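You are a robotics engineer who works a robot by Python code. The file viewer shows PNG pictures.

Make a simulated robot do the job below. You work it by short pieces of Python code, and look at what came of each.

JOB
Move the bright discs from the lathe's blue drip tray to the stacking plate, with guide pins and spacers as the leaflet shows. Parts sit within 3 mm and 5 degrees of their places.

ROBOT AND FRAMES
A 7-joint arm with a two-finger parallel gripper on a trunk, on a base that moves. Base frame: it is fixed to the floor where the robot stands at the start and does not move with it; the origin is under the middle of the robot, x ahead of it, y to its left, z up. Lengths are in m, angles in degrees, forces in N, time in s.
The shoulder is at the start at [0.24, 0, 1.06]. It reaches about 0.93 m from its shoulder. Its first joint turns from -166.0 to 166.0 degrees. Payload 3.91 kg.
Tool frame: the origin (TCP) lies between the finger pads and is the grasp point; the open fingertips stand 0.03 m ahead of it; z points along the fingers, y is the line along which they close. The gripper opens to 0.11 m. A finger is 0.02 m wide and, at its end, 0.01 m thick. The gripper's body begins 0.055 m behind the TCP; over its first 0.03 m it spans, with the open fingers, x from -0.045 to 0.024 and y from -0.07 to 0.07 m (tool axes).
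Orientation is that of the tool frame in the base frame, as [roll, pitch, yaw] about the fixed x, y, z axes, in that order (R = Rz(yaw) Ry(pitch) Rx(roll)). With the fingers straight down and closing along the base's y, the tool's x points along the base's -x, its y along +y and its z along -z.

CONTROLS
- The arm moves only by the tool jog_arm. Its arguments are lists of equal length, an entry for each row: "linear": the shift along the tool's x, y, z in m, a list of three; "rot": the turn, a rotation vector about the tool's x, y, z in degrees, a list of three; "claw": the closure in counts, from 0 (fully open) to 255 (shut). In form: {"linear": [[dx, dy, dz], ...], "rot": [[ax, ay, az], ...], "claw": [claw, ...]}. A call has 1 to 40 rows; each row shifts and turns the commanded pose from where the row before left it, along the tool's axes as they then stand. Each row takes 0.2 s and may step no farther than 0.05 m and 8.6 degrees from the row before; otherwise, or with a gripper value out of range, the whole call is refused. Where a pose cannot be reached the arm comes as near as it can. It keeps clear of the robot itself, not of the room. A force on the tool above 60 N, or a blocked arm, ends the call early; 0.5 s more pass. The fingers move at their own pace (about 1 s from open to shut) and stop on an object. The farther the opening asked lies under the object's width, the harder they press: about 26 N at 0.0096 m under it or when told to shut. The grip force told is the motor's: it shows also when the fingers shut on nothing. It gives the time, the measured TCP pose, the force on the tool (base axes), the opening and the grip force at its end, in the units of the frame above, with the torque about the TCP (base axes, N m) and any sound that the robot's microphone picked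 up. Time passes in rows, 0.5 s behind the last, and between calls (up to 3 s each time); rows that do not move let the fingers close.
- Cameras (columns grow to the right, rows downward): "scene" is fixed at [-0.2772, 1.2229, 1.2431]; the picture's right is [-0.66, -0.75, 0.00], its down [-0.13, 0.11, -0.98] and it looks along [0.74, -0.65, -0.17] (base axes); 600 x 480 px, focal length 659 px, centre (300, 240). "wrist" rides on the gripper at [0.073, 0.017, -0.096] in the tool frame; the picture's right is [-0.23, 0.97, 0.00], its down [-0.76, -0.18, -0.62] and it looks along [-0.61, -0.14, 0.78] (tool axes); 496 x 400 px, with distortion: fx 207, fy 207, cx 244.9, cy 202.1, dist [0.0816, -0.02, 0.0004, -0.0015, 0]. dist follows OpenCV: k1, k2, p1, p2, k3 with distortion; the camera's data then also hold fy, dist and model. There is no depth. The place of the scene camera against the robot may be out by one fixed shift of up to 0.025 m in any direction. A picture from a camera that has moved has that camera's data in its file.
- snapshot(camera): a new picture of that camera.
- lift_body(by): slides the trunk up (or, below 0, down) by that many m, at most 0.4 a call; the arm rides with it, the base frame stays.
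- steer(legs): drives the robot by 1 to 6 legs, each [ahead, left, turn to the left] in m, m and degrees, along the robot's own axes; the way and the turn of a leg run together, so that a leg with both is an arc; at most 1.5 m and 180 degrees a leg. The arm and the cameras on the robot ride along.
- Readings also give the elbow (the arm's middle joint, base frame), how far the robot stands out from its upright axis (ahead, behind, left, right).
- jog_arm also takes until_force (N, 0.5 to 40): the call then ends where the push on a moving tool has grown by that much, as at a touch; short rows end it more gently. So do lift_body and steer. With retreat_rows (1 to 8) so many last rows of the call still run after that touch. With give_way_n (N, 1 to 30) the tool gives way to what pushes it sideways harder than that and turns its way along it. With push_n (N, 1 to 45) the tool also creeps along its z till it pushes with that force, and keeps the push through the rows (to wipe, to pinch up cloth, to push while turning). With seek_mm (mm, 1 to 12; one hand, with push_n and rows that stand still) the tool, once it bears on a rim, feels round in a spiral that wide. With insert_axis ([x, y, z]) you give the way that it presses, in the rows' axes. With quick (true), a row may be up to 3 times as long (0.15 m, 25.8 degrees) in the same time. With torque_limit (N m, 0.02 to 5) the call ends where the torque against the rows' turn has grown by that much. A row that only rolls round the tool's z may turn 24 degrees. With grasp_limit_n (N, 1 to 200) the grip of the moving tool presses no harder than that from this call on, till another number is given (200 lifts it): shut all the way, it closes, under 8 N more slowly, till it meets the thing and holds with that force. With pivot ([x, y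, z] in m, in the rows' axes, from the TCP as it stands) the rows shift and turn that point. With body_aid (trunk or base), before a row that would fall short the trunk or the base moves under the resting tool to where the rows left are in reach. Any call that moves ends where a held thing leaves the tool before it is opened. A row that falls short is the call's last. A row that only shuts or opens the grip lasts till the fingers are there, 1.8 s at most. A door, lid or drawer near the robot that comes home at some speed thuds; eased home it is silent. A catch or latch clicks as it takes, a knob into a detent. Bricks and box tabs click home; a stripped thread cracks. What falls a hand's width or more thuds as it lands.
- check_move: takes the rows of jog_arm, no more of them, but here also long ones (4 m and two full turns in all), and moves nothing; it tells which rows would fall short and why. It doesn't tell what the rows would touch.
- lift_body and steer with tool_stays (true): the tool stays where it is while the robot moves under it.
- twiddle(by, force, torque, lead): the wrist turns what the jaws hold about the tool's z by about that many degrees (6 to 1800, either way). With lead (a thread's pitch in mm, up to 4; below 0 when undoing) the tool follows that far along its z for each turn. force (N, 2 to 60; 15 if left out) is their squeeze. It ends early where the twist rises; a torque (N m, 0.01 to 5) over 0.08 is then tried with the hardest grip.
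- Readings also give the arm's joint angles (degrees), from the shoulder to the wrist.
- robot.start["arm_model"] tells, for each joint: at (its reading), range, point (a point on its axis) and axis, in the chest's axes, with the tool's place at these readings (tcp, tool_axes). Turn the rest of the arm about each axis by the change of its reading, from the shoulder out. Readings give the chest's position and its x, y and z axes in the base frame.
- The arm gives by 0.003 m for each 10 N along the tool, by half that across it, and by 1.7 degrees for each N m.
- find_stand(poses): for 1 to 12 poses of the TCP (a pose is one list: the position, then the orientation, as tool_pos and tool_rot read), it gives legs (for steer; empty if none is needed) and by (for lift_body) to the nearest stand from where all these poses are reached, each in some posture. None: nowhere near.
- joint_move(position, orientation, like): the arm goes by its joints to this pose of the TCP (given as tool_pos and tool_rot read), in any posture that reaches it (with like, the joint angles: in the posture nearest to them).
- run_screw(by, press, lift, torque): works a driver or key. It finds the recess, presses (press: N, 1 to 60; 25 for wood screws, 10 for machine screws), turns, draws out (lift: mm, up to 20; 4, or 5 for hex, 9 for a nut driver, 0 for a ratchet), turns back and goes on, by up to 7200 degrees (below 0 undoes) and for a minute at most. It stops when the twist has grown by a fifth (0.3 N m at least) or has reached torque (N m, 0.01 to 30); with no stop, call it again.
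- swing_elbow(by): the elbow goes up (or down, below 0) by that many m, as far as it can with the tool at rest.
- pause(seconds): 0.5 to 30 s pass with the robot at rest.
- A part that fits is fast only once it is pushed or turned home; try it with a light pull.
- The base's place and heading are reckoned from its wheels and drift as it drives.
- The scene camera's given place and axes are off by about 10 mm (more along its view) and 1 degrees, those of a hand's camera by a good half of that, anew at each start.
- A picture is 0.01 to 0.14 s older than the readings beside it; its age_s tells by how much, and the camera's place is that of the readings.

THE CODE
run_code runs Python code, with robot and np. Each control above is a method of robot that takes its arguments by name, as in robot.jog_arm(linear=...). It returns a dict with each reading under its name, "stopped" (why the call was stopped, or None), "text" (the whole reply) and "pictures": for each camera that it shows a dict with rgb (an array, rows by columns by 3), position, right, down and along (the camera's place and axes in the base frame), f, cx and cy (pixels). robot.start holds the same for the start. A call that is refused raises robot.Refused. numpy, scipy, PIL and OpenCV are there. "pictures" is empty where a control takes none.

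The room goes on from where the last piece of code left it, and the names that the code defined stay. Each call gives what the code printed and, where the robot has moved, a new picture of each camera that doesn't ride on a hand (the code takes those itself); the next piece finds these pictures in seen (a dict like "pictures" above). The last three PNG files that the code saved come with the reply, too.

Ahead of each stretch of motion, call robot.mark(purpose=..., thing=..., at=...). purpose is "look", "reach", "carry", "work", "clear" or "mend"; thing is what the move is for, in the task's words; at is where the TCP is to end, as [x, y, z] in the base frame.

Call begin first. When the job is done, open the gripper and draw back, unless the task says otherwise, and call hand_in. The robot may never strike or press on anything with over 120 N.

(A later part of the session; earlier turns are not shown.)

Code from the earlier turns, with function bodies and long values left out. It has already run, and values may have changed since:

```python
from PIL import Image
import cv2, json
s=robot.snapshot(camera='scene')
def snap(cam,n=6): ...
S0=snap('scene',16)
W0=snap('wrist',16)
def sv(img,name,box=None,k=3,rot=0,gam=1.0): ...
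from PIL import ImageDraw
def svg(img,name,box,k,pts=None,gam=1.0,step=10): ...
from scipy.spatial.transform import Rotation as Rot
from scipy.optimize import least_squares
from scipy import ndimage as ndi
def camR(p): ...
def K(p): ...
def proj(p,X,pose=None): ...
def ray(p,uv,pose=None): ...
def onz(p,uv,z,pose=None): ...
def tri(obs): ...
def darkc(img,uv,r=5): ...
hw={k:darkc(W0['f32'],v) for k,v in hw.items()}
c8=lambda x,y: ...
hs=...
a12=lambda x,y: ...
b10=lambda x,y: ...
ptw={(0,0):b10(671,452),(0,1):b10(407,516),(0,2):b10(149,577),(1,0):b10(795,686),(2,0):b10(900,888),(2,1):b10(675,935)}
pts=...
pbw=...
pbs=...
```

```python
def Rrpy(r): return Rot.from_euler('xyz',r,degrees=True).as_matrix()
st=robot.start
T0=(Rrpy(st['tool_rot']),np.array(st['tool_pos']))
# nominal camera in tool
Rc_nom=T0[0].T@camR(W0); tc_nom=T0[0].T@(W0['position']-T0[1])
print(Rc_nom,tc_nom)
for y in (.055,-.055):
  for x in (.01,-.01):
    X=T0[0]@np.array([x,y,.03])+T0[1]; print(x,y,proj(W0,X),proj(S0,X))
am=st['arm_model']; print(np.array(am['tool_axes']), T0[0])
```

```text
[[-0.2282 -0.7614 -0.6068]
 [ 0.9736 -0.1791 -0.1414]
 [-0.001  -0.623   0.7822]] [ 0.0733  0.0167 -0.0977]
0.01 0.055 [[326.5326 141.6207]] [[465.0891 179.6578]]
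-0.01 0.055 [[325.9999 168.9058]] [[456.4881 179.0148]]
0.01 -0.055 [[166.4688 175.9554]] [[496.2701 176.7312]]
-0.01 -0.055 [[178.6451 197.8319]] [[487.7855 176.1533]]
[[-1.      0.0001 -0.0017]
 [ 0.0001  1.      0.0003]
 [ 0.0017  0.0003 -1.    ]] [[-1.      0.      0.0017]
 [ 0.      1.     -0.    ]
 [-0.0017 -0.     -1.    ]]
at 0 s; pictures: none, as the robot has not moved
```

```python
def Rz(a): c,s=np.cos(a),np.sin(a); return np.array([[c,-s,0],[s,c,0],[0,0,1.]])
def corr(p,c):
    R=camR(p); return R@Rot.from_rotvec(c[:3]).as_matrix(), np.array(p['position'])+R@c[3:6]
fing={(1,1):(327.3,136.0),(-1,1):(326.8,163.0),(1,-1):(157.4,172.2),(-1,-1):(170.6,194.6)}
HK=list(hw)
def unpack(x):
    return dict(cw=x[:6],cs=x[6:12],zp=x[12],H=x[13:31].reshape(9,2),b=x[31:37],f=x[37:39])
def pinxy(b,k): return b[:2]+(Rz(b[2])@np.array([k[0]*b[3],-k[1]*b[3],0]))[:2]
c10=lambda x,y:(430+x/10-.5,90+y/10-.5)
def res(x):
    P=unpack(x);pw=corr(W0,P['cw']);ps=corr(S0,P['cs']);r=[]
    for i,k in enumerate(HK):
        X=np.r_[P['H'][i],P['zp']]
        r+=list((proj(W0,X,pw)[0]-hw[k])/(.6 if k in('Ml','Mr') else .25)); r+=list((proj(S0,X,ps)[0]-hs[k])/.4)
    b=P['b']
    for D,p,po,z in((ptw,W0,pw,b[5]),(pts,S0,ps,b[5]),(pbw,W0,pw,b[4]),(pbs,S0,ps,b[4])):
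        for k,uv in D.items(): r+=list((proj(p,np.r_[pinxy(b,k),z],po)[0]-uv)/.4)
    for k,uv in fing.items():
        X=T0[0]@np.array([k[0]*P['f'][0],k[1]*.055,P['f'][1]])+T0[1]; r+=list((proj(W0,X,pw)[0]-uv)/.5)
    # scene: finger tips (centres of tip faces)
    r+=list((proj(S0,T0[0]@np.array([0,.06,P['f'][1]])+T0[1],ps)[0]-c10(223,886))/.5)
    r+=list((proj(S0,T0[0]@np.array([0,-.06,P['f'][1]])+T0[1],ps)[0]-c10(567,866))/.5)
    r+=list(P['cw'][:3]/.008)+list(P['cw'][3:]/.004)+list(P['cs'][:3]/.015)+list(P['cs'][3:]/.018)
    r+=[(P['f'][0]-.01)/.001,(P['f'][1]-.03)/.002]
    return np.array(r)
x0=np.r_[np.zeros(12),.88,np.array([onz(W0,hw[k],.88)[0,:2] for k in HK]).ravel(),.535,-.043,0,.045,.889,.96,.01,.03]
o=least_squares(res,x0,x_scale=.001);P=unpack(o.x)
sd=unpack(np.sqrt(np.diag(np.linalg.inv(o.jac.T@o.jac))))
print(np.sqrt(np.mean(o.fun**2)))
for k in P: print(k,P[k],'\n  sd',sd[k])
print(o.fun.round(1))
ps=corr(S0,P['cs']);pw=corr(W0,P['cw'])
H=dict(zip(HK,P['H']))
def circ(a,b,c):
    A=np.array([b-a,c-a]);B=np.array([b@b-a@a,c@c-a@a])/2;m=np.linalg.solve(A,B);return m,np.linalg.norm(m-a)
for s_ in 'LMS': print(s_,circ(H[s_+'f'],H[s_+'l'],H[s_+'r']))
# heights from scene
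def zat(p,uv,xy,pose):
    t,d=ray(p,uv,pose);d=d[0];s=((xy-t[:2])@d[:2])/(d[:2]@d[:2]);return t[2]+s*d[2]
c=onz(S0,c8(580,520),P['zp'],ps)[0];print('plate corner',c,'table z',zat(S0,c8(580,614),c[:2],ps))
svg(S0['rgb'],'a.png',(50,285,290,385),6.5,gam=.8)
```

```text
0.50214983435505
cw [-0.0007 -0.0043 -0.002   0.0036  0.0024  0.0074] 
  sd [0.004  0.0037 0.0024 0.0006 0.0012 0.0014]
cs [ 0.0035  0.0033 -0.0023  0.0142  0.0049  0.0153] 
  sd [0.0034 0.0039 0.0025 0.0046 0.0047 0.013 ]
zp 0.885507311235896 
  sd 0.003339822781676109
H [[0.5381 0.336 ]
 [0.5961 0.3623]
 [0.5976 0.3133]
 [0.5463 0.2173]
 [0.5955 0.2408]
 [0.5981 0.1995]
 [0.5547 0.1088]
 [0.5958 0.1276]
 [0.5971 0.0929]] 
  sd [[0.0016 0.0023]
 [0.002  0.0025]
 [0.0019 0.0021]
 [0.0015 0.0014]
 [0.002  0.0018]
 [0.002  0.0016]
 [0.0015 0.001 ]
 [0.0018 0.0011]
 [0.0018 0.0011]]
b [ 0.5307 -0.0446  0.0318  0.0441  0.8932  0.9646] 
  sd [0.0013 0.0015 0.0045 0.0004 0.0034 0.0029]
f [0.0093 0.0288] 
  sd [0.0002 0.0018]
[ 0.1  0.1  0.2  0.  -0.2 -0.2 -0.4 -0.2  0.   0.2  0.2  0.7  0.  -0.  -0.  -0.3 -0.  -0.  -0.   0.1 -1.1 -0.8 -0.9  0.8 -0.1 -0.1 -0.3 -0.3  0.2  0.   0.3
 -0.8  0.6  0.5  1.2 -0.2 -0.2 -0.2  0.  -0.   0.2  0.2  0.1  0.9  0.1  1.  -0.4  1.6 -0.5  0.2 -0.3  0.7 -0.5 -0.   0.8  0.4  0.2  0.   0.5  0.6  0.5 -0.1
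 -0.2  0.6  0.3  0.3 -0.  -0.6 -0.1 -1.   0.   0.   0.  -0.6 -0.2 -0.5  0.2 -0.4  0.1 -0.3 -0.   0.1  0.4  0.1 -0.3  0.1 -0.5 -0.1  0.5 -0.3 -0.2 -0.4 -0.4
 -0.   0.  -1.  -0.2 -0.4 -0.4  0.1 -0.1 -0.7 -0.3  0.7  0.7  0.4 -0.2 -0.6 -0.3  0.5  0.4 -1.3 -0.1 -0.5 -0.3  0.9  0.6  1.9  0.2  0.2 -0.2  0.8  0.3  0.8
 -0.7 -0.6]
L (array([0.5726, 0.3371]), np.float64(0.03445741428891789))
M (array([0.5758, 0.2188]), np.float64(0.02952360870454088))
S (array([0.5792, 0.1096]), np.float64(0.024494453547162672))
plate corner [0.4985 0.399  0.8855] table z 0.8640417733700632
at 0 s; pictures: a.png
```

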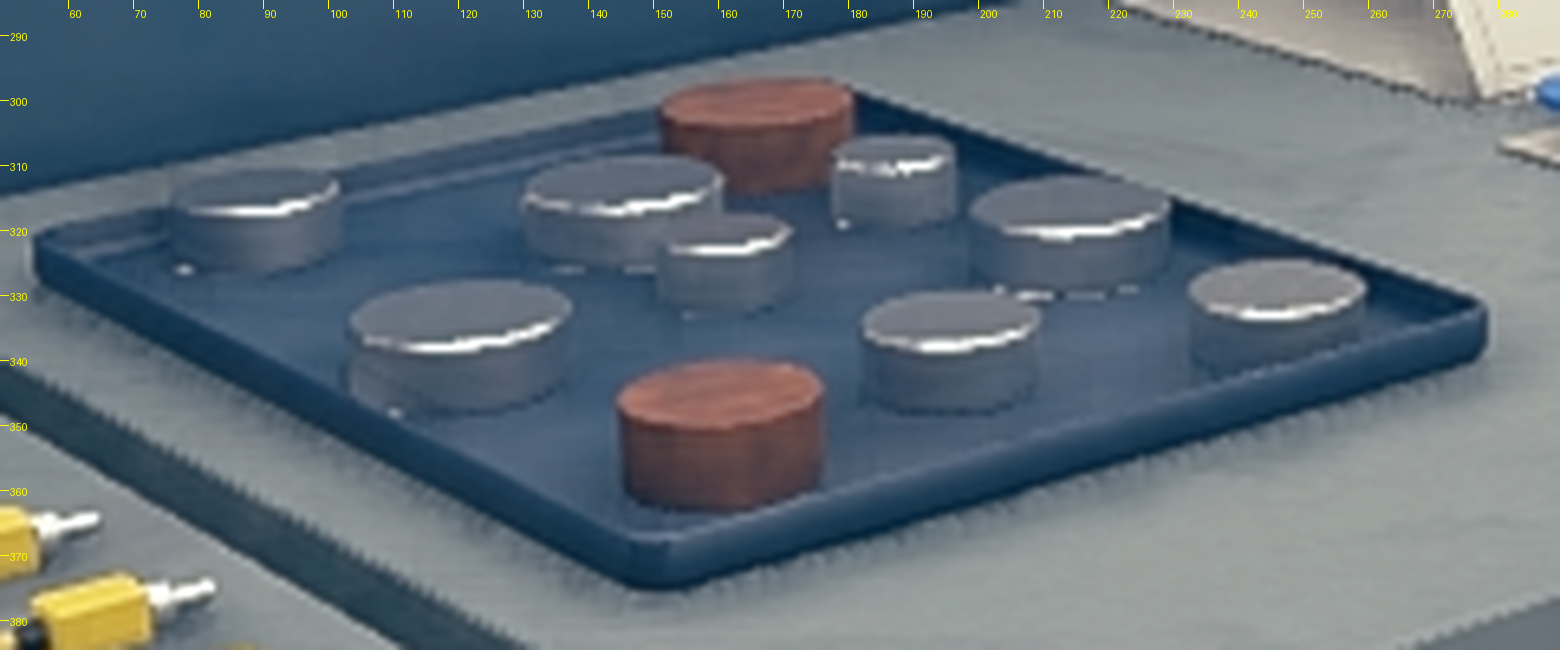

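```python
t65=lambda x,y:(50+x/6.5-.5,285+y/6.5-.5)
dd={'a':(172,342,191),'b':(523,724,185),'c':(832,957,155),'d':(656,793,234),'e':(970,1171,208),'f':(348,573,316),'g':(861,1041,322),'h':(1188,1366,290),'r1':(661,856,103),'r2':(617,825,395)}
D0={}
for k,(l,r,y) in dd.items():
    z=.886 if k[0]!='r' else .892
    c=onz(S0,t65((l+r)/2,y),z,ps)[0];a=ray(S0,t65(l,y),ps)[1][0];b=ray(S0,t65(r,y),ps)[1][0]
    D0[k]=c;print(k,c,round(1000*np.linalg.norm(a-b)*np.linalg.norm(c-ps[1]),1))
for q in((35,235),(660,545),(1488,305),(850,85)): print('tray',onz(S0,t65(*q),.877,ps)[0])
spw=[None,None,(301.0,197.2),(266.6,204.6),(231.8,211.7)]
sps=[(89,273,268),(312,521,222),(551,686,177),(720,881,129),(888,1083,87)]
for w_,(l,r,y) in zip(spw,sps):
    if w_: print(tri([(W0,w_,pw),(S0,c8((l+r)/2,y),ps)]))
    c=onz(S0,c8((l+r)/2,y),.882,ps)[0];a=ray(S0,c8(l,y),ps)[1][0];b=ray(S0,c8(r,y),ps)[1][0]
    print('sp',c,round(1000*np.linalg.norm(a-b)*np.linalg.norm(c-ps[1]),1))
# leaflet
print('leaflet bottom',onz(S0,(279,300),.866,ps),onz(S0,(413,268),.866,ps))
for uv,b in(((229,162),(279,300)),((367,156),(413,268))):
    B=onz(S0,b,.866,ps)[0];t,d=ray(S0,uv,ps);d=d[0];s_=(B[1]-t[1])/d[1];print('top',t+s_*d)
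dn=[180,0,180]
poses=[[.53,-.133,.97]+dn,[.62,-.13,1.05]+dn,[.57,.337,.92]+dn,[.55,.11,1.06]+dn]+[list(D0[k][:2])+[.9]+dn for k in 'afbg']
print(robot.find_stand(poses=poses)['text'])
```

```text
a [0.8873 0.6968 0.886 ] 47.1
b [0.8229 0.6138 0.886 ] 57.2
c [0.7985 0.5368 0.886 ] 37.0
d [0.7598 0.6168 0.886 ] 37.7
e [0.7172 0.5291 0.886 ] 57.3
f [0.7397 0.7073 0.886 ] 57.3
g [0.6501 0.6129 0.886 ] 46.8
h [0.6158 0.5317 0.886 ] 47.8
r1 [0.8582 0.5478 0.892 ] 58.9
r2 [0.6223 0.6971 0.892 ] 49.9
tray [0.9161 0.7512 0.877 ]
tray [0.577  0.7398 0.877 ]
tray [0.5899 0.4793 0.877 ]
tray [0.908 0.485 0.877]
sp [0.7276 0.3129 0.882 ] 48.2
sp [0.7221 0.2325 0.882 ] 56.6
(array([0.7262, 0.1489, 0.8801]), [np.float64(0.2), np.float64(0.2)])
sp [0.7215 0.1542 0.882 ] 37.8
(array([0.7295, 0.0687, 0.881 ]), [np.float64(0.3), np.float64(0.3)])
sp [0.7273 0.0716 0.882 ] 46.7
(array([ 0.7325, -0.0179,  0.8803]), [np.float64(0.1), np.float64(0.1)])
sp [ 0.7276 -0.0121  0.882 ] 58.3
leaflet bottom [[0.7862 0.3134 0.866 ]] [[ 0.8036 -0.1665  0.866 ]]
top [0.9629 0.3134 1.1558]
top [ 0.9767 -0.1665  1.1561]
legs: [[0.075, 0.3, 0.0], [0.0, 0.0, 15.0]]
by: 0.0
at 0 s; pictures: scene
```

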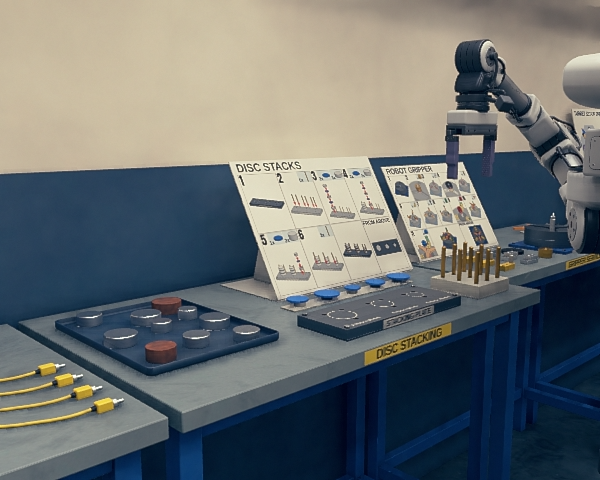

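```python
def Rdown(yaw): return Rz(np.radians(yaw))@np.diag([-1.,1,-1])
def claw(w): return int(np.clip(round(255*(1-w/.11)),0,255))
class St: pass
G=St(); G.R,G.t=T0[0].copy(),T0[1].copy(); G.c=0; G.last=st; G.log=[]
def blend(P,rad):
    P=[np.array(p,float) for p in P]; out=[P[0]]
    rad=[rad]*(len(P)-2) if np.isscalar(rad) else rad
    for i in range(1,len(P)-1):
        a,b,c=P[i-1],P[i],P[i+1]; la,lc=np.linalg.norm(b-a),np.linalg.norm(c-b)
        r=rad[i-1]; ra,rc=(r,r) if np.isscalar(r) else r
        ra=min(ra,la*(.999 if i==1 else .5)); rc=min(rc,lc*(.999 if i==len(P)-2 else .5))
        A=b+(a-b)/la*ra;C=b+(c-b)/lc*rc
        for u in np.linspace(0,1,30): out.append((1-u)**2*A+2*u*(1-u)*b+u*u*C)
    out.append(P[-1]); out=np.array(out)
    s=np.r_[0,np.cumsum(np.linalg.norm(np.diff(out,axis=0),axis=1))]
    keep=np.r_[True,np.diff(s)>1e-9]; out,s=out[keep],s[keep]
    ss=np.linspace(0,s[-1],max(20,int(s[-1]/.0005)))
    return np.stack([np.interp(ss,s,out[:,i]) for i in range(3)],1),ss
def plan(way,R1=None,w=None,rad=.04,vmax=.22,acc=.35,turn=(0,1),cl=(0,1),v0=None,zslow=None):
    Q,s=blend([G.t]+list(way),rad); ds=s[1]-s[0]; L=s[-1]
    R1=G.R if R1 is None else R1; rv=Rot.from_matrix(G.R.T@R1).as_rotvec(); ang=np.degrees(np.linalg.norm(rv))
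    sm=lambda u:(lambda x:x*x*(3-2*x))(np.clip(u,0,1))
    fr=sm((s/L-turn[0])/(turn[1]-turn[0]))
    d1=np.gradient(Q,ds,axis=0);kap=np.linalg.norm(np.gradient(d1,ds,axis=0),axis=1)
    v=np.minimum(vmax,np.sqrt(.6/np.maximum(kap,1e-6)))
    v=np.minimum(v,38/np.maximum(ang*np.gradient(fr,ds),1e-6))
    if v0 is not None: v=np.where(s<v0[0],np.minimum(v,v0[1]),v)
    if zslow is not None: v=np.where(L-s<zslow[0],np.minimum(v,zslow[1]),v)
    v[0]=v[-1]=0
    for i in range(1,len(v)): v[i]=min(v[i],np.sqrt(v[i-1]**2+2*acc*ds))
    for i in range(len(v)-2,-1,-1): v[i]=min(v[i],np.sqrt(v[i+1]**2+2*acc*ds))
    t=np.r_[0,np.cumsum(2*ds/(v[1:]+v[:-1]))]; n=int(np.ceil(t[-1]/.2))
    si=np.interp(np.linspace(0,t[-1],n+1)[1:],t,s); out=[]
    c1=G.c if w is None else claw(w)
    for x in si:
        p=np.array([np.interp(x,s,Q[:,i]) for i in range(3)])
        u=np.clip((x/L-cl[0])/(cl[1]-cl[0]),0,1)
        out.append((G.R@Rot.from_rotvec(rv*np.interp(x,s,fr)).as_matrix(),p,int(round(G.c+(c1-G.c)*u))))
    return out
def rows(poses,R=None,t=None):
    R=G.R if R is None else R;t=G.t if t is None else t;lin=[];rot=[];cl=[]
    for R1,t1,c in poses:
        lin.append([float(x) for x in R.T@(t1-t)]);rot.append([float(x) for x in Rot.from_matrix(R.T@R1).as_rotvec(degrees=True)]);cl.append(int(c));R,t=R1,t1
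    return dict(linear=lin,rot=rot,claw=cl)
def rep(r):
    print('t',r['t'],'pos',r['tool_pos'],'d(mm)',(1000*(np.array(r['tool_pos'])-G.t)).round(1),'rot',r['tool_rot'],'F',r['wrist_force'],'M',r['wrist_torque'],'w',r['grip_width'],r['gripper_force'],'stop',r['stopped'])
def run(poses,verbose=False,**kw):
    r=robot.jog_arm(**rows(poses),**kw); G.R,G.t,G.c=poses[-1]; G.last=r; G.log.append((G.R,G.t,{k:v for k,v in r.items() if k!='pictures'})); rep(r)
    if verbose or r['stopped']: print(r['text'])
    return r
def chk(poses):
    return robot.check_move(**rows(poses))['text']
RP=Rdown(1.7)
b=P['b']; path=[]
for k,h in zip([(0,2),(1,2),(2,2),(0,1),(1,1),(2,1)],['Ll','Lr','Ml','Mr','Sl','Sr']):
    p=pinxy(b,k); pa=[(RP,np.r_[p,1.03],200),(RP,np.r_[p,.977],200),(RP,np.r_[p,1.09],200),(RP,np.r_[H[h],1.09],200),(RP,np.r_[H[h],.975],200)]
    print(k,h,chk(pa))
```

```text
(0, 2) Ll every row is in reach
(1, 2) Lr every row is in reach
(2, 2) Ml every row is in reach
(0, 1) Mr every row is in reach
(1, 1) Sl every row is in reach
(2, 1) Sr every row is in reach
at 0 s; pictures: scene
```

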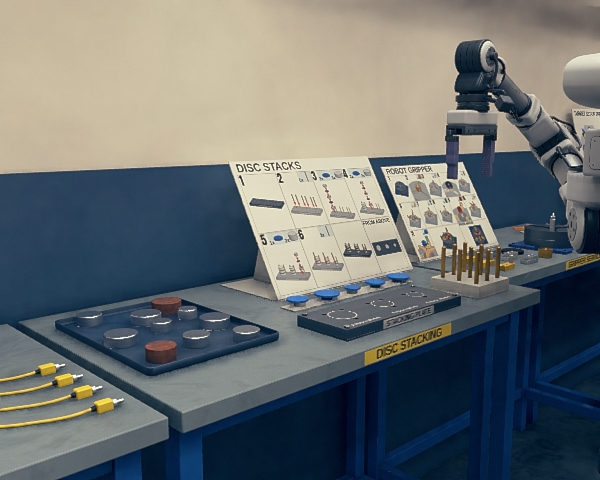

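```python
src=np.float32([[228.8,161.6],[366.8,155.8],[412.8,268],[278.5,300.3]]);dst=np.float32([[0,0],[1920,0],[1920,1360],[0,1360]])
Hm=cv2.getPerspectiveTransform(src,dst)
L=cv2.warpPerspective(S0['rgb'],Hm,(1920,1360),flags=cv2.INTER_LANCZOS4)
Image.fromarray(L).resize((1500,1062)).save('a.png')
```

```text
at 0 s; pictures: a.png
```

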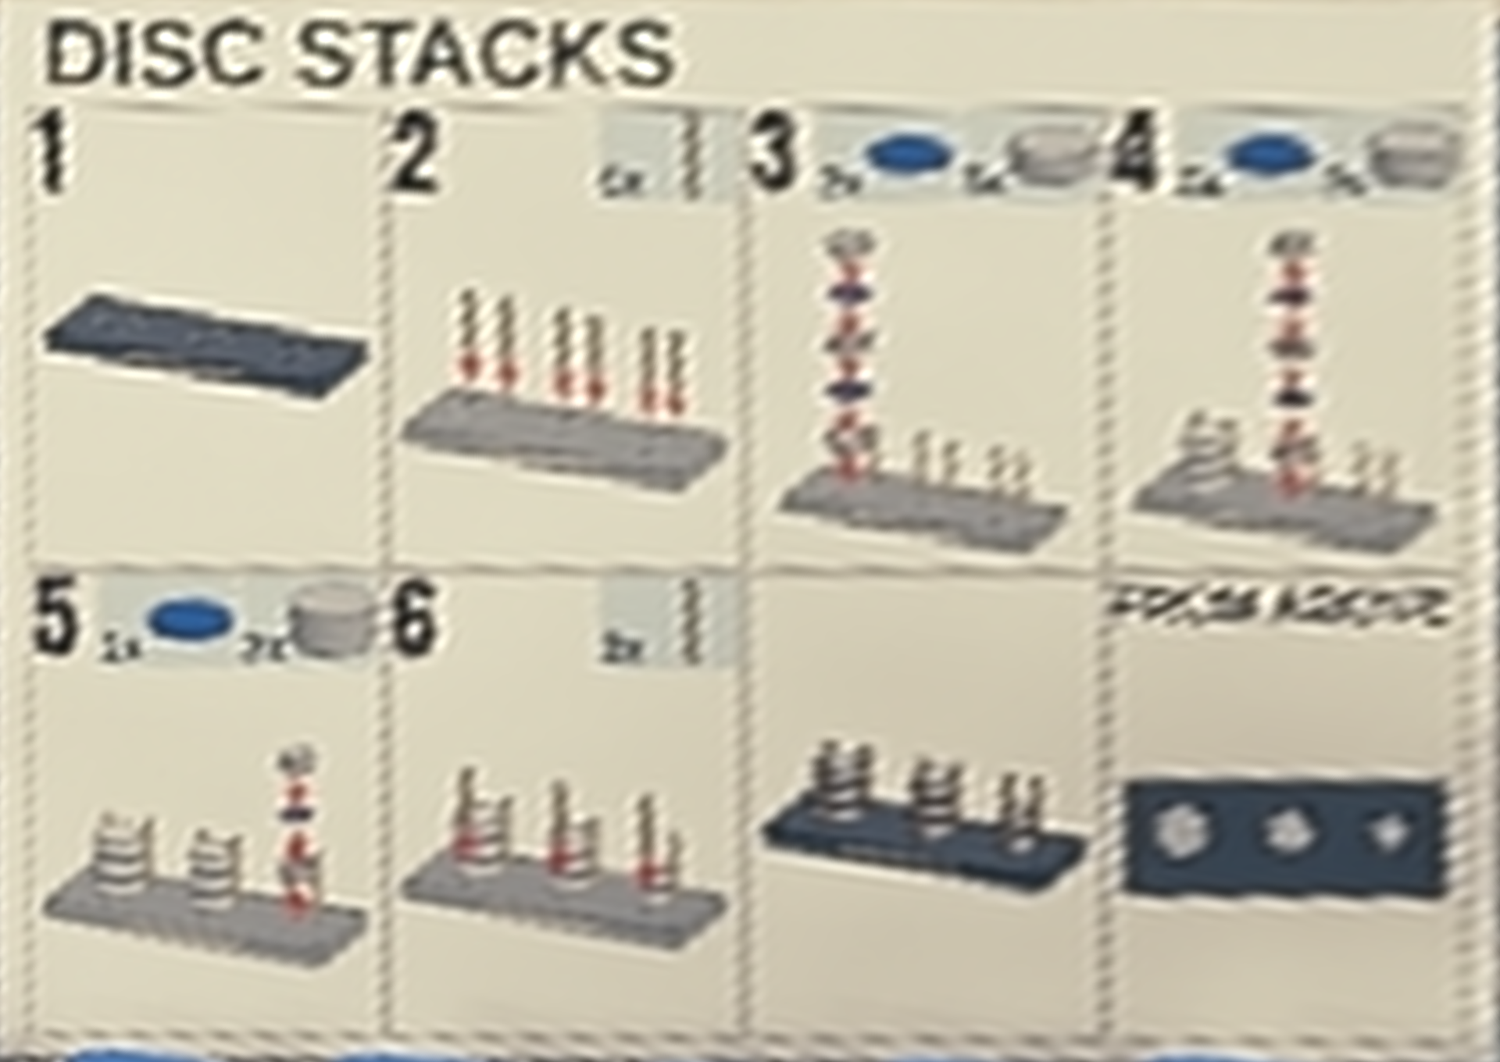

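```python
VIEWS=[]
def look(name,n=6,scene=False):
    p=snap('wrist',n); p['name']=name; p['tool']=(Rrpy(G.last['tool_rot']),np.array(G.last['tool_pos'])); p['cmd']=(G.R.copy(),G.t.copy()); p['w']=G.last['grip_width']
    if scene: p['scene']=snap('scene',3)
    VIEWS.append(p)
    Rt,tt=p['tool']; print(name,'cam in tool',Rt.T@(p['position']-tt),Rot.from_matrix((Rt@Rc_nom).T@camR(p)).as_rotvec(degrees=True))
    return p
p=pinxy(P['b'],(0,2))
robot.mark(purpose='reach',thing='guide pin',at=[p[0],p[1],.977])
r=run(plan([np.r_[p,1.09],np.r_[p,1.018]],R1=RP,w=.024,rad=[(.12,.06)],cl=(0,.8)),verbose=True)
W1=look('hover02',10,True)
pw1=corr(W1,P['cw'])
pp=[np.r_[pinxy(P['b'],(i,j)),z] for i in range(3) for j in range(3) for z in P['b'][4:6]]+[np.r_[h,P['zp']] for h in P['H']]
svg(W1['rgb'],'a.png',(0,0,496,280),3,proj(W1,pp,pw1),gam=.8,step=20)
svg(W1['rgb'],'b.png',(170,50,350,230),7,proj(W1,pp,pw1),gam=.7)
```

```text
t 2.9 pos [0.5328, -0.1318, 1.0178] d(mm) [-0.7  1.1 -0.2] rot [179.9, 0.0, -178.2] F [0.2, 0.1, -0.4] M [-0.01, -0.02, 0.0] w 0.024 0.1 stop None
t: 2.9
tool_pos: [0.5328, -0.1318, 1.0178]
tool_rot: [179.9, 0.0, -178.2]
wrist_force: [0.2, 0.1, -0.4]
wrist_torque: [-0.01, -0.02, 0.0]
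grip_width: 0.024
gripper_force: 0.1
joint angles: [92.7, 101.0, -65.5, 131.4, -65.1, 100.3, -138.4]
elbow: [0.2553, -0.352, 1.143]
joints allow a turn about the tool's z of: [50.0, -40.0]
trunk travel left (down, up): [-0.575, 0.107]
robot x, y, heading: [0.0009, -0.0013, 0.1]
stands out: [0.584, 0.34, 0.34, 0.425]
chest position: [0.1393, -0.0007, 1.0593]
chest axes: [[1.0, 0.0, 0.0], [0.0, 1.0, 0.0], [0.0, 0.0, 1.0]]
hover02 cam in tool [ 0.0734  0.0152 -0.0963] [ 0.069  -0.0526 -0.2029]
at 3 s; pictures: scene, a.png, b.png
```

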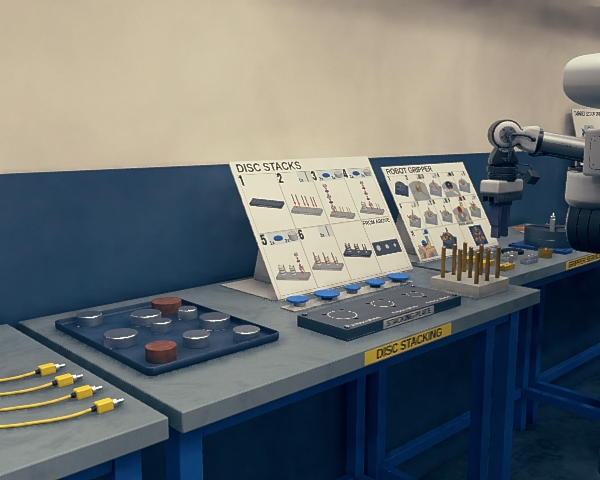

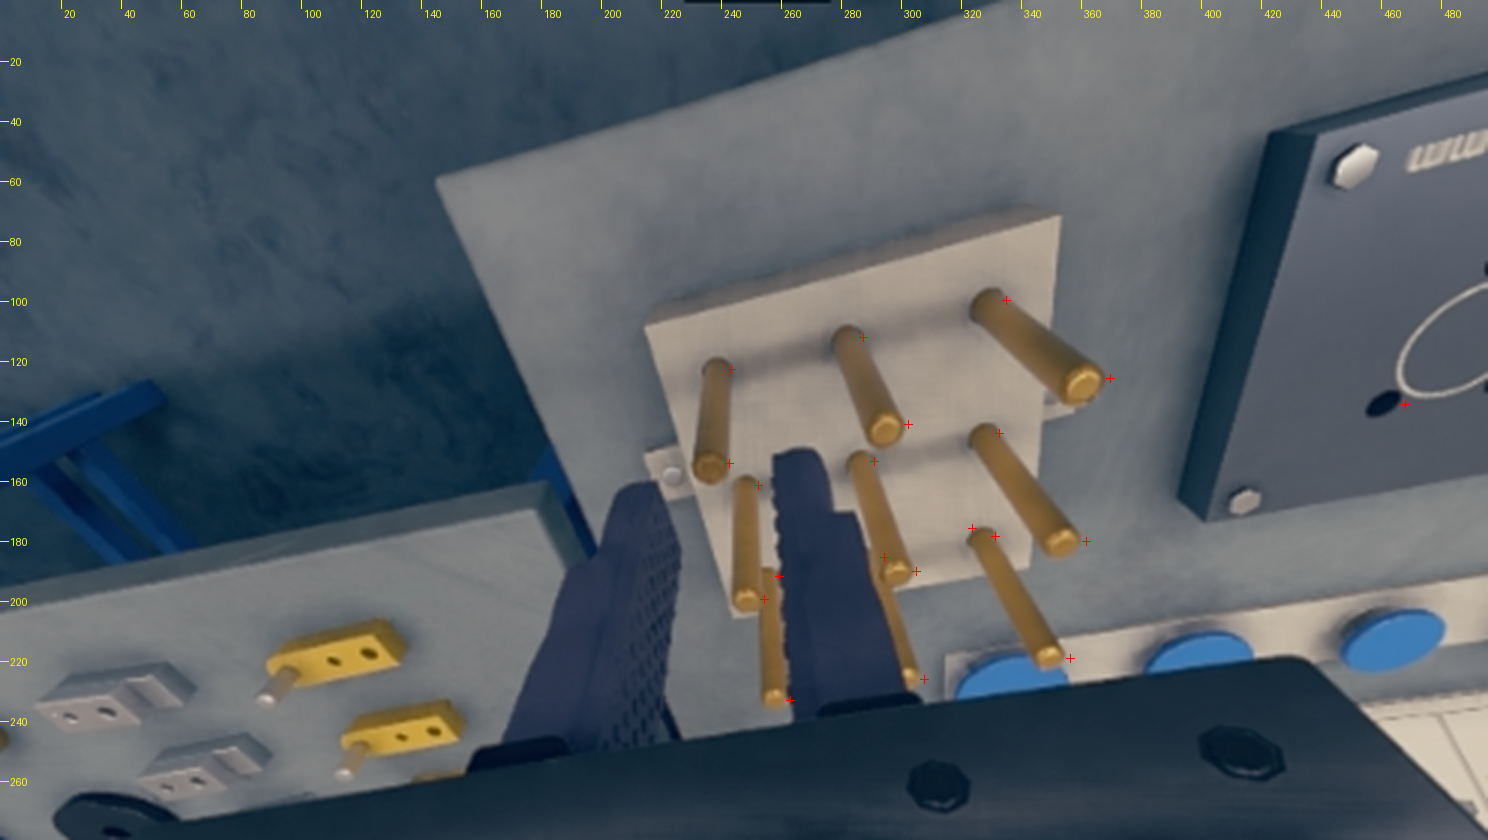

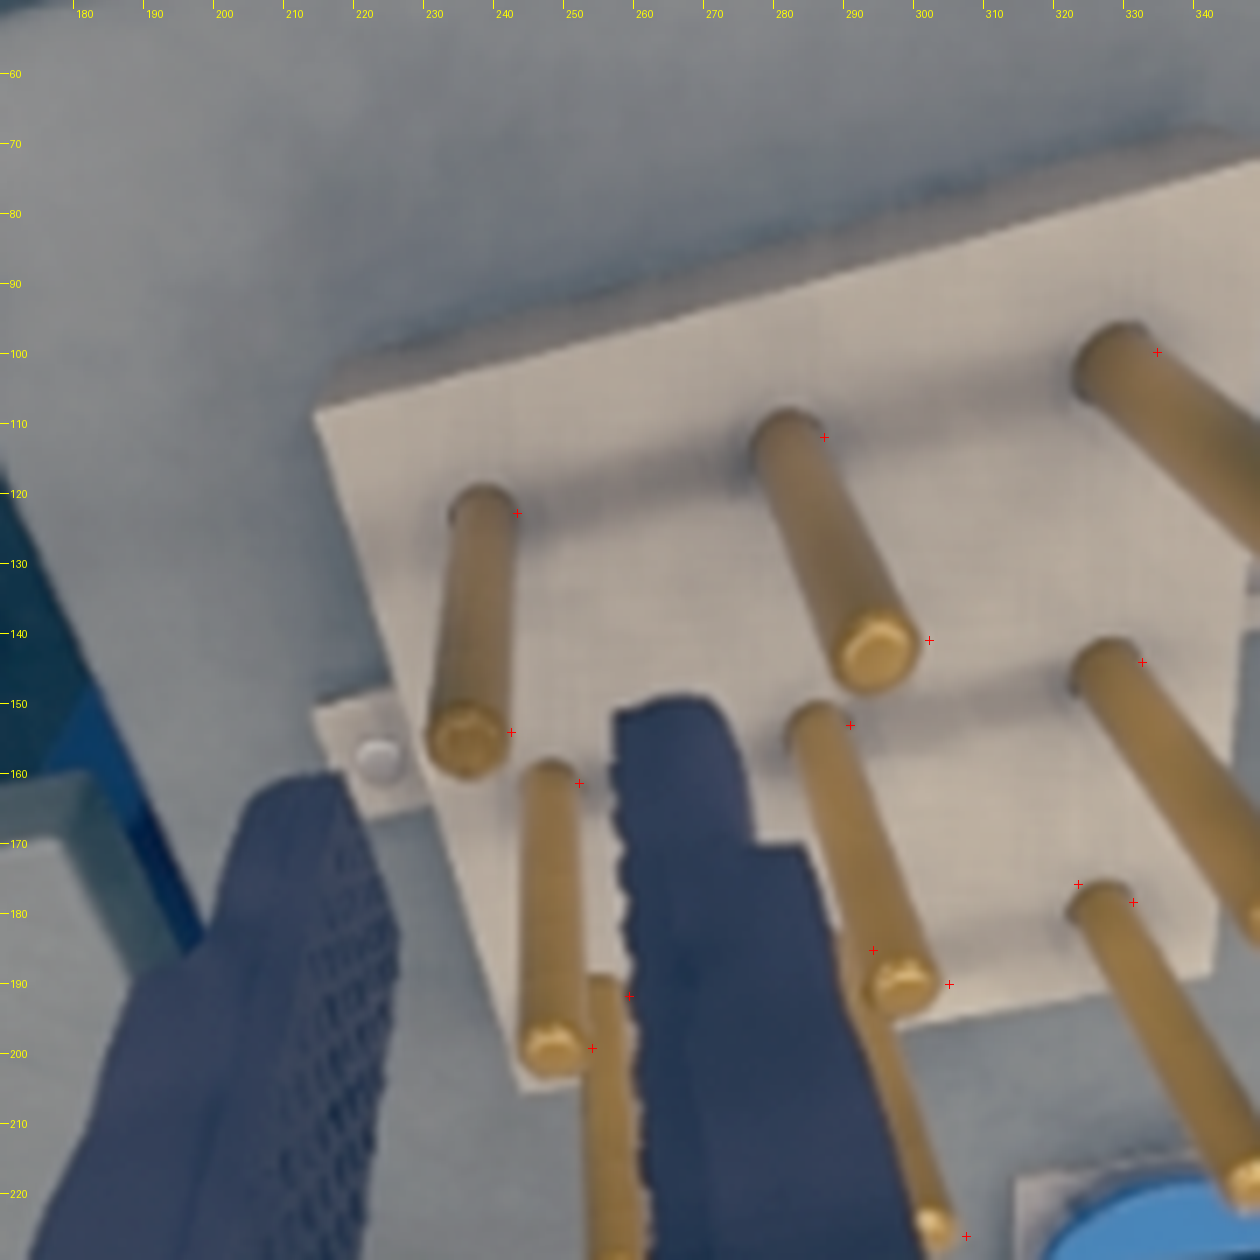

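```python
W0['name']='start';W0['tool']=T0;W0['cmd']=T0;W0['w']=.1101;W0['scene']=S0
VIEWS.insert(0,W0)
tcn=np.array([.0733,.0165,-.0965])
Rcn=np.array([[-0.23,0.97,0.0],[-0.76,-0.18,-0.62],[-0.61,-0.14,0.78]]).T
Rcn=Rc_nom@Rot.from_rotvec(np.radians([.035,-.026,-.1])).as_matrix()
def toolprior(p):
    # mean of the tool reading and the camera reading
    Ra,ta=p['tool'];Rb=camR(p)@Rcn.T
    R=Ra@Rot.from_rotvec(.5*Rot.from_matrix(Ra.T@Rb).as_rotvec()).as_matrix()
    tb=np.array(p['position'])-R@tcn
    return R,(ta+tb)/2
def campose(p,cw,d=np.zeros(6)):
    if 'prior' not in p: p['prior']=toolprior(p)
    R,t=p['prior'];R=Rot.from_rotvec(d[:3]).as_matrix()@R;t=t+d[3:]
    return R@Rcn@Rot.from_rotvec(cw[:3]).as_matrix(), t+R@(tcn+cw[3:])
b7=lambda x,y:(170+x/7-.5,50+y/7-.5); a3=lambda x,y:(x/3-.5,y/3-.5)
pt1={(0,2):b7(467,742),(0,1):b7(877,650),(0,0):a3(1083,385),(1,2):b7(552,1050),(1,1):b7(902,985),(1,0):a3(1062,541),(2,2):a3(775,697),(2,0):a3(1049,657)}
pb1={(0,2):b7(484,517),(0,1):b7(788,446),(0,0):b7(1116,364),(1,2):b7(550,786),(1,1):b7(817,732),(1,0):b7(1106,670),(2,0):b7(1101,907)}
h1={'Sr':darkc(W1['f32'],a3(1383,403),8)}
fing1={(1,1):b7(613,712),(1,-1):b7(338,773),(-1,-1):b7(401,930)}
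def res2(x):
    P=unpack(x);d0,d1=x[39:45],x[45:51];pw=campose(W0,P['cw'],d0);p1=campose(W1,P['cw'],d1);ps=corr(S0,P['cs']);r=[]
    for i,k in enumerate(HK):
        X=np.r_[P['H'][i],P['zp']]
        r+=list((proj(W0,X,pw)[0]-hw[k])/(.6 if k in('Ml','Mr') else .25)); r+=list((proj(S0,X,ps)[0]-hs[k])/.4)
        if k in h1: r+=list((proj(W1,X,p1)[0]-h1[k])/.3)
    b=P['b']
    for D,p,po,z in((ptw,W0,pw,b[5]),(pts,S0,ps,b[5]),(pbw,W0,pw,b[4]),(pbs,S0,ps,b[4]),(pt1,W1,p1,b[5]),(pb1,W1,p1,b[4])):
        for k,uv in D.items(): r+=list((proj(p,np.r_[pinxy(b,k),z],po)[0]-uv)/.4)
    pc=(Rcn@Rot.from_rotvec(P['cw'][:3]).as_matrix(),tcn+P['cw'][3:])
    for F,w in((fing,.1101),(fing1,.024)):
        for k,uv in F.items(): r+=list((proj(W0,np.array([k[0]*P['f'][0],k[1]*w/2,P['f'][1]]),pc)[0]-uv)/.6)
    r+=list((proj(S0,T0[0]@np.array([0,.06,P['f'][1]])+T0[1],ps)[0]-c10(223,886))/.7)
    r+=list((proj(S0,T0[0]@np.array([0,-.06,P['f'][1]])+T0[1],ps)[0]-c10(567,866))/.7)
    r+=list(P['cw'][:3]/.008)+list(P['cw'][3:]/.004)+list(P['cs'][:3]/.015)+list(P['cs'][3:]/.018)
    r+=[(P['f'][0]-.01)/.001,(P['f'][1]-.03)/.0001]
    for d in(d0,d1): r+=list(d[:3]/.0012)+list(d[3:]/.0005)
    return np.array(r)
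o2=least_squares(res2,np.r_[o.x,np.zeros(12)],x_scale=.001);P=unpack(o2.x)
sd=unpack(np.sqrt(np.diag(np.linalg.inv(o2.jac.T@o2.jac))))
print(np.sqrt(np.mean(o2.fun**2)))
for k in P: print(k,P[k],'\n  sd',sd[k] if k!='H' else '')
print(o2.x[39:]);print(o2.fun.round(1))
H=dict(zip(HK,P['H']))
for s_ in 'LMS': print(s_,circ(H[s_+'f'],H[s_+'l'],H[s_+'r']))
print(W0['prior'],W1['prior'],G.t,pinxy(P['b'],(0,2)))
```

```text
0.5938287291405793
cw [-0.0057 -0.0064 -0.0015 -0.0068  0.0028  0.0046] 
  sd [0.0023 0.0022 0.0022 0.0004 0.0004 0.0005]
cs [ 0.0046  0.0028 -0.0014  0.0107  0.0092  0.0016] 
  sd [0.003  0.0034 0.0025 0.0046 0.004  0.0069]
zp 0.8805676110358194 
  sd 0.0011935175207676016
H [[0.5408 0.3376]
 [0.5994 0.3641]
 [0.6009 0.3147]
 [0.549  0.2177]
 [0.5988 0.2414]
 [0.6014 0.1997]
 [0.5576 0.108 ]
 [0.5992 0.127 ]
 [0.6    0.0918]] 
  sd 
b [ 0.5333 -0.0474  0.0279  0.0449  0.8886  0.9605] 
  sd [0.0006 0.0005 0.0031 0.0002 0.0012 0.0009]
f [0.0093 0.03  ] 
  sd [0.0002 0.0001]
[-0.0007  0.0004  0.0001 -0.0001 -0.0002  0.0002  0.0004 -0.0004 -0.0001 -0.      0.0001  0.0001]
[ 0.1  0.1  0.3 -0.1 -0.1 -0.1 -0.3 -0.1  0.   0.2  0.2  0.7 -0.1 -0.1 -0.2 -0.3 -0.1 -0.1 -0.1  0.2 -1.2 -0.8 -1.   0.9 -0.2 -0.2 -0.5 -0.3  0.1 -0.   0.1
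 -0.7  0.2 -0.5  1.5  0.   0.3  0.9  0.   0.2  0.1  0.1  0.3  0.1  0.1  1.2  0.1  1.3 -0.5  1.5 -0.8  0.4 -0.3  0.8 -0.2  0.1  0.4  0.6 -0.3  0.2  0.4  0.8
  0.4  0.1 -0.   0.8  0.4  0.5  0.2 -0.4 -0.1 -1.  -0.1 -0.2  0.2 -0.3 -0.2 -0.5  0.1 -0.5  0.1  0.  -0.1  0.2  0.2 -0.2 -0.2 -0.2 -0.  -0.3  0.2 -0.5 -0.1
 -0.6 -0.1 -0.2 -0.3 -1.2 -0.2 -0.6 -0.1 -0.1  0.2 -1.1 -0.4  0.  -0.9 -0.8  0.8 -0.6  0.4  0.3  0.1  1.5  0.2  1.   0.3  0.3  0.3  0.9 -0.3 -0.  -0.2 -0.4
  0.1  0.1  0.3 -0.7 -0.2 -0.7 -0.5 -1.  -0.1 -0.6 -0.3  0.3  0.2  0.1 -0.5 -1.1 -2.4  0.8  2.4 -0.7  1.   1.   0.4 -0.2  0.3 -1.3 -0.7 -0.8 -0.2 -1.7  0.7
  1.1  0.3  0.2 -0.1  0.6  0.5  0.1 -0.7 -0.  -0.6  0.3  0.  -0.2 -0.4  0.4  0.3 -0.3 -0.1 -0.   0.2  0.1]
L (array([0.5756, 0.3387]), np.float64(0.034842637061499225))
M (array([0.5788, 0.2192]), np.float64(0.029873827326134573))
S (array([0.5823, 0.109 ]), np.float64(0.024733702622233334))
(array([[-1.    ,  0.0005,  0.0022],
       [ 0.0005,  1.    ,  0.0006],
       [-0.0022,  0.0006, -1.    ]]), array([0.4812, 0.0724, 1.1676])) (array([[-0.9995, -0.032 , -0.0005],
       [-0.032 ,  0.9995,  0.0011],
       [ 0.0005,  0.0011, -1.    ]]), array([ 0.5328, -0.1325,  1.0177])) [ 0.5335 -0.1329  1.018 ] [ 0.5358 -0.1371]
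at 3 s; pictures: none, as the robot has not moved
```

```python
from scipy.sparse import lil_matrix
M={} ; PR={}   # model and priors
def addp(k,v,sd,mean=None): M[k]=np.atleast_1d(np.array(v,float)).copy(); PR[k]=(M[k].copy() if mean is None else np.atleast_1d(np.array(mean,float)),np.ones_like(M[k])*sd)
addp('cw',P['cw'],np.array([.008]*3+[.005]*3),np.zeros(6))
addp('zp',P['zp'],.01); addp('hr',.005,.002); addp('pr',.004,.001); addp('zb',P['b'][4],.01); addp('zt',P['b'][5],.01); addp('fw',.0093,.001)
for k in HK: addp('h'+k,H[k],.005)
for s_,r_ in zip('LMS',(.029,.024,.019)): addp('r'+s_,np.r_[circ(H[s_+'f'],H[s_+'l'],H[s_+'r'])[0],r_+.001],.005)
pw=campose(W0,P['cw'])
cn=onz(W0,[(483.3,34.6),(451.3,127.4),(250,174),(231.6,110.8)],P['zp'],pw);print(cn)
pyaw=np.arctan2(-(M['rL'][0]-M['rS'][0]),M['rL'][1]-M['rS'][1]);print(np.degrees(pyaw))
q=cn@Rz(pyaw); addp('pl',[pyaw,q[[0,3],0].mean(),q[[1,2],0].mean(),q[[2,3],1].mean(),q[[0,1],1].mean()],np.array([.02,.01,.01,.01,.01]));print(M['pl'])
p1=campose(W1,P['cw']);cn=onz(W1,[a3(644,326),a3(1061,216),a3(1029,567),a3(735,617)],P['b'][4],p1)
byaw=P['b'][2];q=cn@Rz(byaw); addp('bl',[byaw,q[[0,1],0].mean(),q[[2,3],0].mean(),q[[0,3],1].mean(),q[[1,2],1].mean()],np.array([.02,.01,.01,.01,.01]));print(M['bl'])
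addp('bg',P['b'][:4],np.array([.005,.005,.02,.002]))
PINS=[(i,j) for i in range(3) for j in range(3)]
for k in PINS: addp('p%d%d'%k,np.zeros(4),np.array([.00015,.00015,.0004,.0004]))
for i,(x,y,r_) in enumerate([(.735,.316,.024),(.735,.234,.029),(.731,.149,.019),(.734,.067,.024),(.737,-.021,.029)]): addp('s%d'%i,[x,y,r_],.01)
addp('zs',.875,.01)
def pinends(m,k):
    d=m['p%d%d'%k];c=pinxy(m['bg'],k); return np.r_[c+d[:2],m['zb'][0]],np.r_[c+d[:2]+d[2:],m['zt'][0]]
def f_circ(c,r,n):
    a=np.linspace(0,2*np.pi,n,endpoint=False);e=np.stack([np.cos(a),np.sin(a),0*a],1);return c+r*e,e
def f_rect(v,z,n=30):
    R=Rz(v[0]);u=np.linspace(.04,.96,n);o=np.ones(n);X=[];E=[]
    for i,s in((1,-1),(2,1)): X.append(np.stack([v[i]*o,v[3]+u*(v[4]-v[3]),z*o],1));E.append(np.outer(o,[s,0,0]))
    for i,s in((3,-1),(4,1)): X.append(np.stack([v[1]+u*(v[2]-v[1]),v[i]*o,z*o],1));E.append(np.outer(o,[0,s,0]))
    return np.vstack(X)@R.T,np.vstack(E)@R.T
def f_cyl(A,B,r,cam,n=12,u0=.08,u1=.92):
    u=np.linspace(u0,u1,n)[:,None];C=A+u*(B-A);ax=(B-A)/np.linalg.norm(B-A);e=np.cross(ax,C-cam);e/=np.linalg.norm(e,axis=1)[:,None]
    return np.vstack([C+r*e,C-r*e]),np.vstack([e,-e])
def feat(m,name,cam):
    """points, outward direction, tangent"""
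    t=name[0];z=np.array([0,0,1.])
    if t=='h': X,E=f_circ(np.r_[m[name],m['zp']],m['hr'][0],14)
    elif t=='r': X,E=f_circ(np.r_[m[name][:2],m['zp']],m[name][2],40)
    elif t=='s': X,E=f_circ(np.r_[m[name][:2],m['zs']],m[name][2],36)
    elif t=='d': X,E=f_circ(np.r_[m[name][:2],m['zd']],m[name][2],48)
    elif name=='pl': X,E=f_rect(m['pl'],m['zp'][0])
    elif name=='bl': X,E=f_rect(m['bl'],m['zb'][0],14)
    elif t=='p':
        A,B=pinends(m,(int(name[1]),int(name[2])));X,E=f_cyl(A,B,m['pr'][0],cam);return X,E,np.tile(z,(len(X),1))
    elif t=='t':
        A,B=pinends(m,(int(name[1]),int(name[2])));X,E=f_circ(B-z*.001,m['pr'][0],16)
    return X,E,np.cross(z,E)
def fingermask(p,extra=3):
    pc=(Rcn@Rot.from_rotvec(M['cw'][:3]).as_matrix(),tcn+M['cw'][3:]);mk=np.zeros((400,496),np.uint8);w=p['w']/2
    for s in(1,-1):
        for (z0,z1,th,hx) in((.03,.006,.011,.0098),(.009,-.05,.022,.011),(-.04,-.056,.025,.014)):
            pts_=np.array([[x,s*y,z] for x in(-hx,hx) for y in(w,w+th) for z in(z0,z1)])
            cv2.fillConvexPoly(mk,cv2.convexHull(proj(p,pts_,pc).round().astype(np.int32)),1)
    cv2.fillPoly(mk,[np.array([[0,318],[50,266],[150,256],[300,232],[430,217],[496,216],[496,400],[0,400]])],1)
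    mk[:4]=1;mk[-3:]=1;mk[:,:3]=1;mk[:,-3:]=1
    return ndi.binary_dilation(mk,iterations=extra)
def segdist(cam,X,A,B):
    # distance of the sight lines cam->X from segment AB, and whether in front
    u=np.linspace(0,1,40)[:,None];C=A+u*(B-A)-cam;d=X-cam;L=np.linalg.norm(d,axis=1);d=d/L[:,None]
    s=d@C.T;return np.sqrt(np.maximum((C**2).sum(1)[None]-s*s,0)).min(1)
def chan(p,kind):
    f=p['f32']
    return {'g':f.mean(2),'rb':f[...,0]-f[...,2],'br':f[...,2]-f[...,0]}[kind]
def edges(p,pose,X,E,T,img,pol,rng=2.5,thr=2.,ok=None):
    uv=proj(p,X,pose);tt=proj(p,X+T*1e-4,pose)-uv;tt/=np.linalg.norm(tt,axis=1)[:,None];n=np.stack([tt[:,1],-tt[:,0]],1)
    n*=np.sign(((proj(p,X+E*1e-4,pose)-uv)*n).sum(1))[:,None]
    hgt,wid=img.shape
    c=(X-pose[1])@pose[0]
    good=(uv[:,0]>3)&(uv[:,0]<wid-4)&(uv[:,1]>3)&(uv[:,1]<hgt-4)&(c[:,2]>0)&(np.hypot(c[:,0],c[:,1])<1.6*c[:,2])
    if ok is not None: good&=ok
    if 'mask' in p: good&=~p['mask'][np.clip(uv[:,1].round().astype(int),0,hgt-1),np.clip(uv[:,0].round().astype(int),0,wid-1)]
    s=np.arange(-rng-1.5,rng+1.501,.1);idx=[];out=[]
    co=ndi.spline_filter(img,3)
    for i in np.where(good)[0]:
        pr=0
        for k in(-.7,0,.7):
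            q=uv[i]+np.outer(s,n[i])+k*tt[i];pr=pr+ndi.map_coordinates(co,[q[:,1],q[:,0]],order=3,prefilter=False,mode='nearest')/3
        if pol=='ridge': g=-ndi.gaussian_filter1d(pr,6,order=2,mode='nearest')*100
        else:
            g=ndi.gaussian_filter1d(pr,4,order=1,mode='nearest')*10
            g=np.abs(g) if pol==0 else g*pol
        j=15+np.argmax(g[15:-15])
        if j in(15,len(s)-16) or g[j]<thr: continue
        dj=.5*(g[j-1]-g[j+1])/(g[j-1]-2*g[j]+g[j+1]);idx.append(i);out.append(uv[i]+(s[j]+.1*dj)*n[i])
    idx=np.array(idx,int);return idx,np.array(out).reshape(-1,2),n[idx]
def vpose(p,m=None):
    m=M if m is None else m
    return campose(p,m['cw'],m['v'+p['name']])
def measure(p,names,rng=2.5):
    pose=vpose(p);cam=pose[1];p['mask']=fingermask(p);p['ms']={}
    occ={'p%d%d'%k:pinends(M,k)+(.004,) for k in p['pins']}
    for i,oc in enumerate(p.get('occ',[])): occ['o%d'%i]=oc
    for nm in names:
        X,E,T=feat(M,nm,cam);ok=np.ones(len(X),bool);t=nm[0]
        for k,(A,B,r_) in occ.items():
            if k==nm or (t=='t' and k[1:]==nm[1:]): continue
            ok&=segdist(cam,X,A,B)>r_+.0025
        toward=((cam-X)[:,:2]*E[:,:2]).sum(1)/np.linalg.norm((cam-X)[:,:2],axis=1)
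        if t=='h': a=('g',1,4)
        elif t=='r': a=('g','ridge',5)
        elif t=='s': a=('br',-1,8); ok&=toward<.1
        elif nm=='pl': a=('g',0,3)
        elif nm=='bl': a=('g',-1,4)
        elif t=='p': a=('rb',-1,4)
        elif t=='t': a=('rb',-1,4); ok&=toward<-.3
        r_=edges(p,pose,X,E,T,chan(p,a[0]),a[1],rng,a[2],ok)
        if len(r_[0])>=3: p['ms'][nm]=r_
SIG={'h':.35,'r':.3,'s':.4,'p':.45,'t':.6,'b':.6,'d':.4}
def vres(p,m):
    pose=vpose(p,m);out=[]
    for nm,(idx,uv,n) in p['ms'].items():
        X=feat(m,nm,pose[1])[0][idx];out.append(((proj(p,X,pose)-uv)*n).sum(1)/(.7 if nm=='pl' else SIG[nm[0]]))
    return np.concatenate(out) if out else np.zeros(0)
FING=[(fing,.1101),(fing1,.024)]
def fres(m):
    pc=(Rcn@Rot.from_rotvec(m['cw'][:3]).as_matrix(),tcn+m['cw'][3:]);r=[]
    for F,w in FING:
        for k,uv in F.items(): r+=list((proj(W0,np.array([k[0]*m['fw'][0],k[1]*w/2,.03]),pc)[0]-uv)/.7)
    return np.array(r)
def solve(views,keys,extra=(),it=4):
    off=np.cumsum([0]+[len(M[k]) for k in keys]);N=off[-1]
    def mk(x):
        m=dict(M)
        for i,k in enumerate(keys): m[k]=x[off[i]:off[i+1]]
        return m
    x=np.concatenate([M[k] for k in keys]);mu=np.concatenate([PR[k][0] for k in keys]);sg=np.concatenate([PR[k][1] for k in keys])
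    own=np.concatenate([[k]*len(M[k]) for k in keys])
    blocks=[((lambda m,p=p:vres(p,m)),'v'+p['name']) for p in views]+[(e,None) for e in extra]
    for _ in range(it):
        A=np.diag(1/sg**2);g=(x-mu)/sg**2;m=mk(x);allr=[]
        for f,vn in blocks:
            r=f(m);J=np.zeros((len(r),N));allr.append(r)
            for j in range(N):
                if vn and own[j][0]=='v' and own[j]!=vn: continue
                y=x.copy();y[j]+=1e-6;J[:,j]=(f(mk(y))-r)/1e-6
            w=1/(1+(r/1.5)**2) if vn else np.ones(len(r))
            A+=J.T@(J*w[:,None]);g+=J.T@(w*r)
        x=x-np.linalg.solve(A,g)
    sd=np.sqrt(np.diag(np.linalg.inv(A)));SD={}
    for i,k in enumerate(keys): M[k]=x[off[i]:off[i+1]].copy();SD[k]=sd[off[i]:off[i+1]]
    return SD,[round(float(np.median(np.abs(r))),2) for r in allr if len(r)]
def addview(p,pins):
    p['pins']=list(pins);addp('v'+p['name'],np.zeros(6),np.array([.0012]*3+[.0005]*3))
def names(p): return ['h'+k for k in HK if k not in p.get('filled',())]+['rL','rM','rS','pl','bl']+['s%d'%i for i in range(5)]+['p%d%d'%k for k in p['pins']]+['t%d%d'%k for k in p['pins']]
def draw(p,fn,box=(0,0,496,280),k=3,gam=.8):
    img=(255*(p['rgb']/255.)**gam).astype(np.uint8);im=Image.fromarray(img).crop(box);im=im.resize((int(im.width*k),int(im.height*k)),Image.LANCZOS);d=ImageDraw.Draw(im);pose=vpose(p)
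    for nm,(idx,uv,n) in p['ms'].items():
        for q,c in((proj(p,feat(M,nm,pose[1])[0][idx],pose),(255,0,0)),(uv,(0,255,0))):
            for u in q:
                X=(u[0]+.5-box[0])*k;Y=(u[1]+.5-box[1])*k;d.ellipse([X-1,Y-1,X+1,Y+1],fill=c)
    im.save(fn)
import time;t0=time.time()
for p in(W0,W1): addview(p,PINS)
for rng in(4,2,1.5):
    for p in(W0,W1): measure(p,names(p),rng)
    SD,q=solve([W0,W1],list(M),[fres],3)
print(q,time.time()-t0)
for k in M: print(k,M[k],(SD[k]*1000).round(2))
draw(W0,'a.png');draw(W1,'b.png')
```

```text
[[0.5014 0.4013 0.8806]
 [0.6309 0.4067 0.8806]
 [0.64   0.0474 0.8806]
 [0.5108 0.0436 0.8806]]
1.6672122498046078
[0.0291 0.5124 0.6418 0.0287 0.3873]
[ 0.0279  0.5121  0.6407 -0.1718 -0.0428]
[0.2, 0.24, 0.57] 22.662468194961548
cw [-0.0073 -0.0081 -0.0012 -0.0068  0.0031  0.0049] [2.2  2.06 2.13 0.4  0.36 0.51]
zp [0.8798] [1.06]
hr [0.0048] [0.06]
pr [0.004] [0.03]
zb [0.8882] [1.14]
zt [0.962] [0.87]
fw [0.0092] [0.19]
hLf [0.5416 0.3374] [1.03 1.1 ]
hLl [0.5998 0.3636] [1.14 1.21]
hLr [0.6012 0.3147] [1.06 1.06]
hMf [0.5498 0.2175] [0.83 0.78]
hMl [0.5988 0.2414] [5. 5.]
hMr [0.601  0.1981] [1.07 0.82]
hSf [0.558  0.1076] [0.71 0.6 ]
hSl [0.5996 0.1264] [0.79 0.66]
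hSr [0.6005 0.0914] [0.74 0.59]
rL [0.5762 0.3385 0.0277] [1.05 1.1  0.11]
rM [0.5795 0.2184 0.0229] [0.86 0.78 0.16]
rS [0.5828 0.1085 0.0181] [0.71 0.58 0.09]
pl [0.0284 0.5126 0.6424 0.0268 0.3868] [2.58 0.65 0.85 1.47 1.91]
bl [ 0.0276  0.5125  0.6424 -0.1721 -0.0425] [3.28 0.63 0.98 1.93 1.85]
bg [ 0.5339 -0.0478  0.0282  0.0447] [0.57 0.48 3.09 0.16]
p00 [0.     0.     0.0001 0.0001] [0.13 0.13 0.24 0.23]
p01 [0.     0.     0.     0.0001] [0.13 0.12 0.24 0.21]
p02 [ 0.     -0.      0.0001  0.0002] [0.14 0.13 0.25 0.23]
p10 [-0.0001 -0.     -0.0001 -0.    ] [0.13 0.12 0.26 0.22]
p11 [-0. -0.  0. -0.] [0.14 0.14 0.35 0.36]
p12 [0.     0.     0.0001 0.0003] [0.15 0.13 0.31 0.25]
p20 [ 0.     -0.      0.0002 -0.0002] [0.14 0.13 0.29 0.24]
p21 [ 0.      0.     -0.0001  0.0002] [0.14 0.14 0.33 0.32]
p22 [-0.     -0.     -0.     -0.0002] [0.15 0.14 0.4  0.29]
s0 [0.735 0.316 0.024] [10. 10. 10.]
s1 [0.7318 0.2297 0.0284] [2.9  1.81 2.62]
s2 [0.7325 0.1472 0.0185] [1.15 0.89 0.33]
s3 [0.7363 0.0657 0.0233] [1.36 0.82 0.42]
s4 [ 0.7395 -0.0224  0.0286] [1.39 0.9  0.44]
zs [0.8761] [1.38]
vstart [-0.0005  0.0006  0.0006 -0.0002 -0.0001  0.0002] [1.08 1.08 0.96 0.44 0.45 0.44]
vhover02 [ 0.0003 -0.0006 -0.0007  0.0001  0.0002 -0.0002] [1.09 1.09 0.96 0.44 0.47 0.44]
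at 3 s; pictures: a.png, b.png
```

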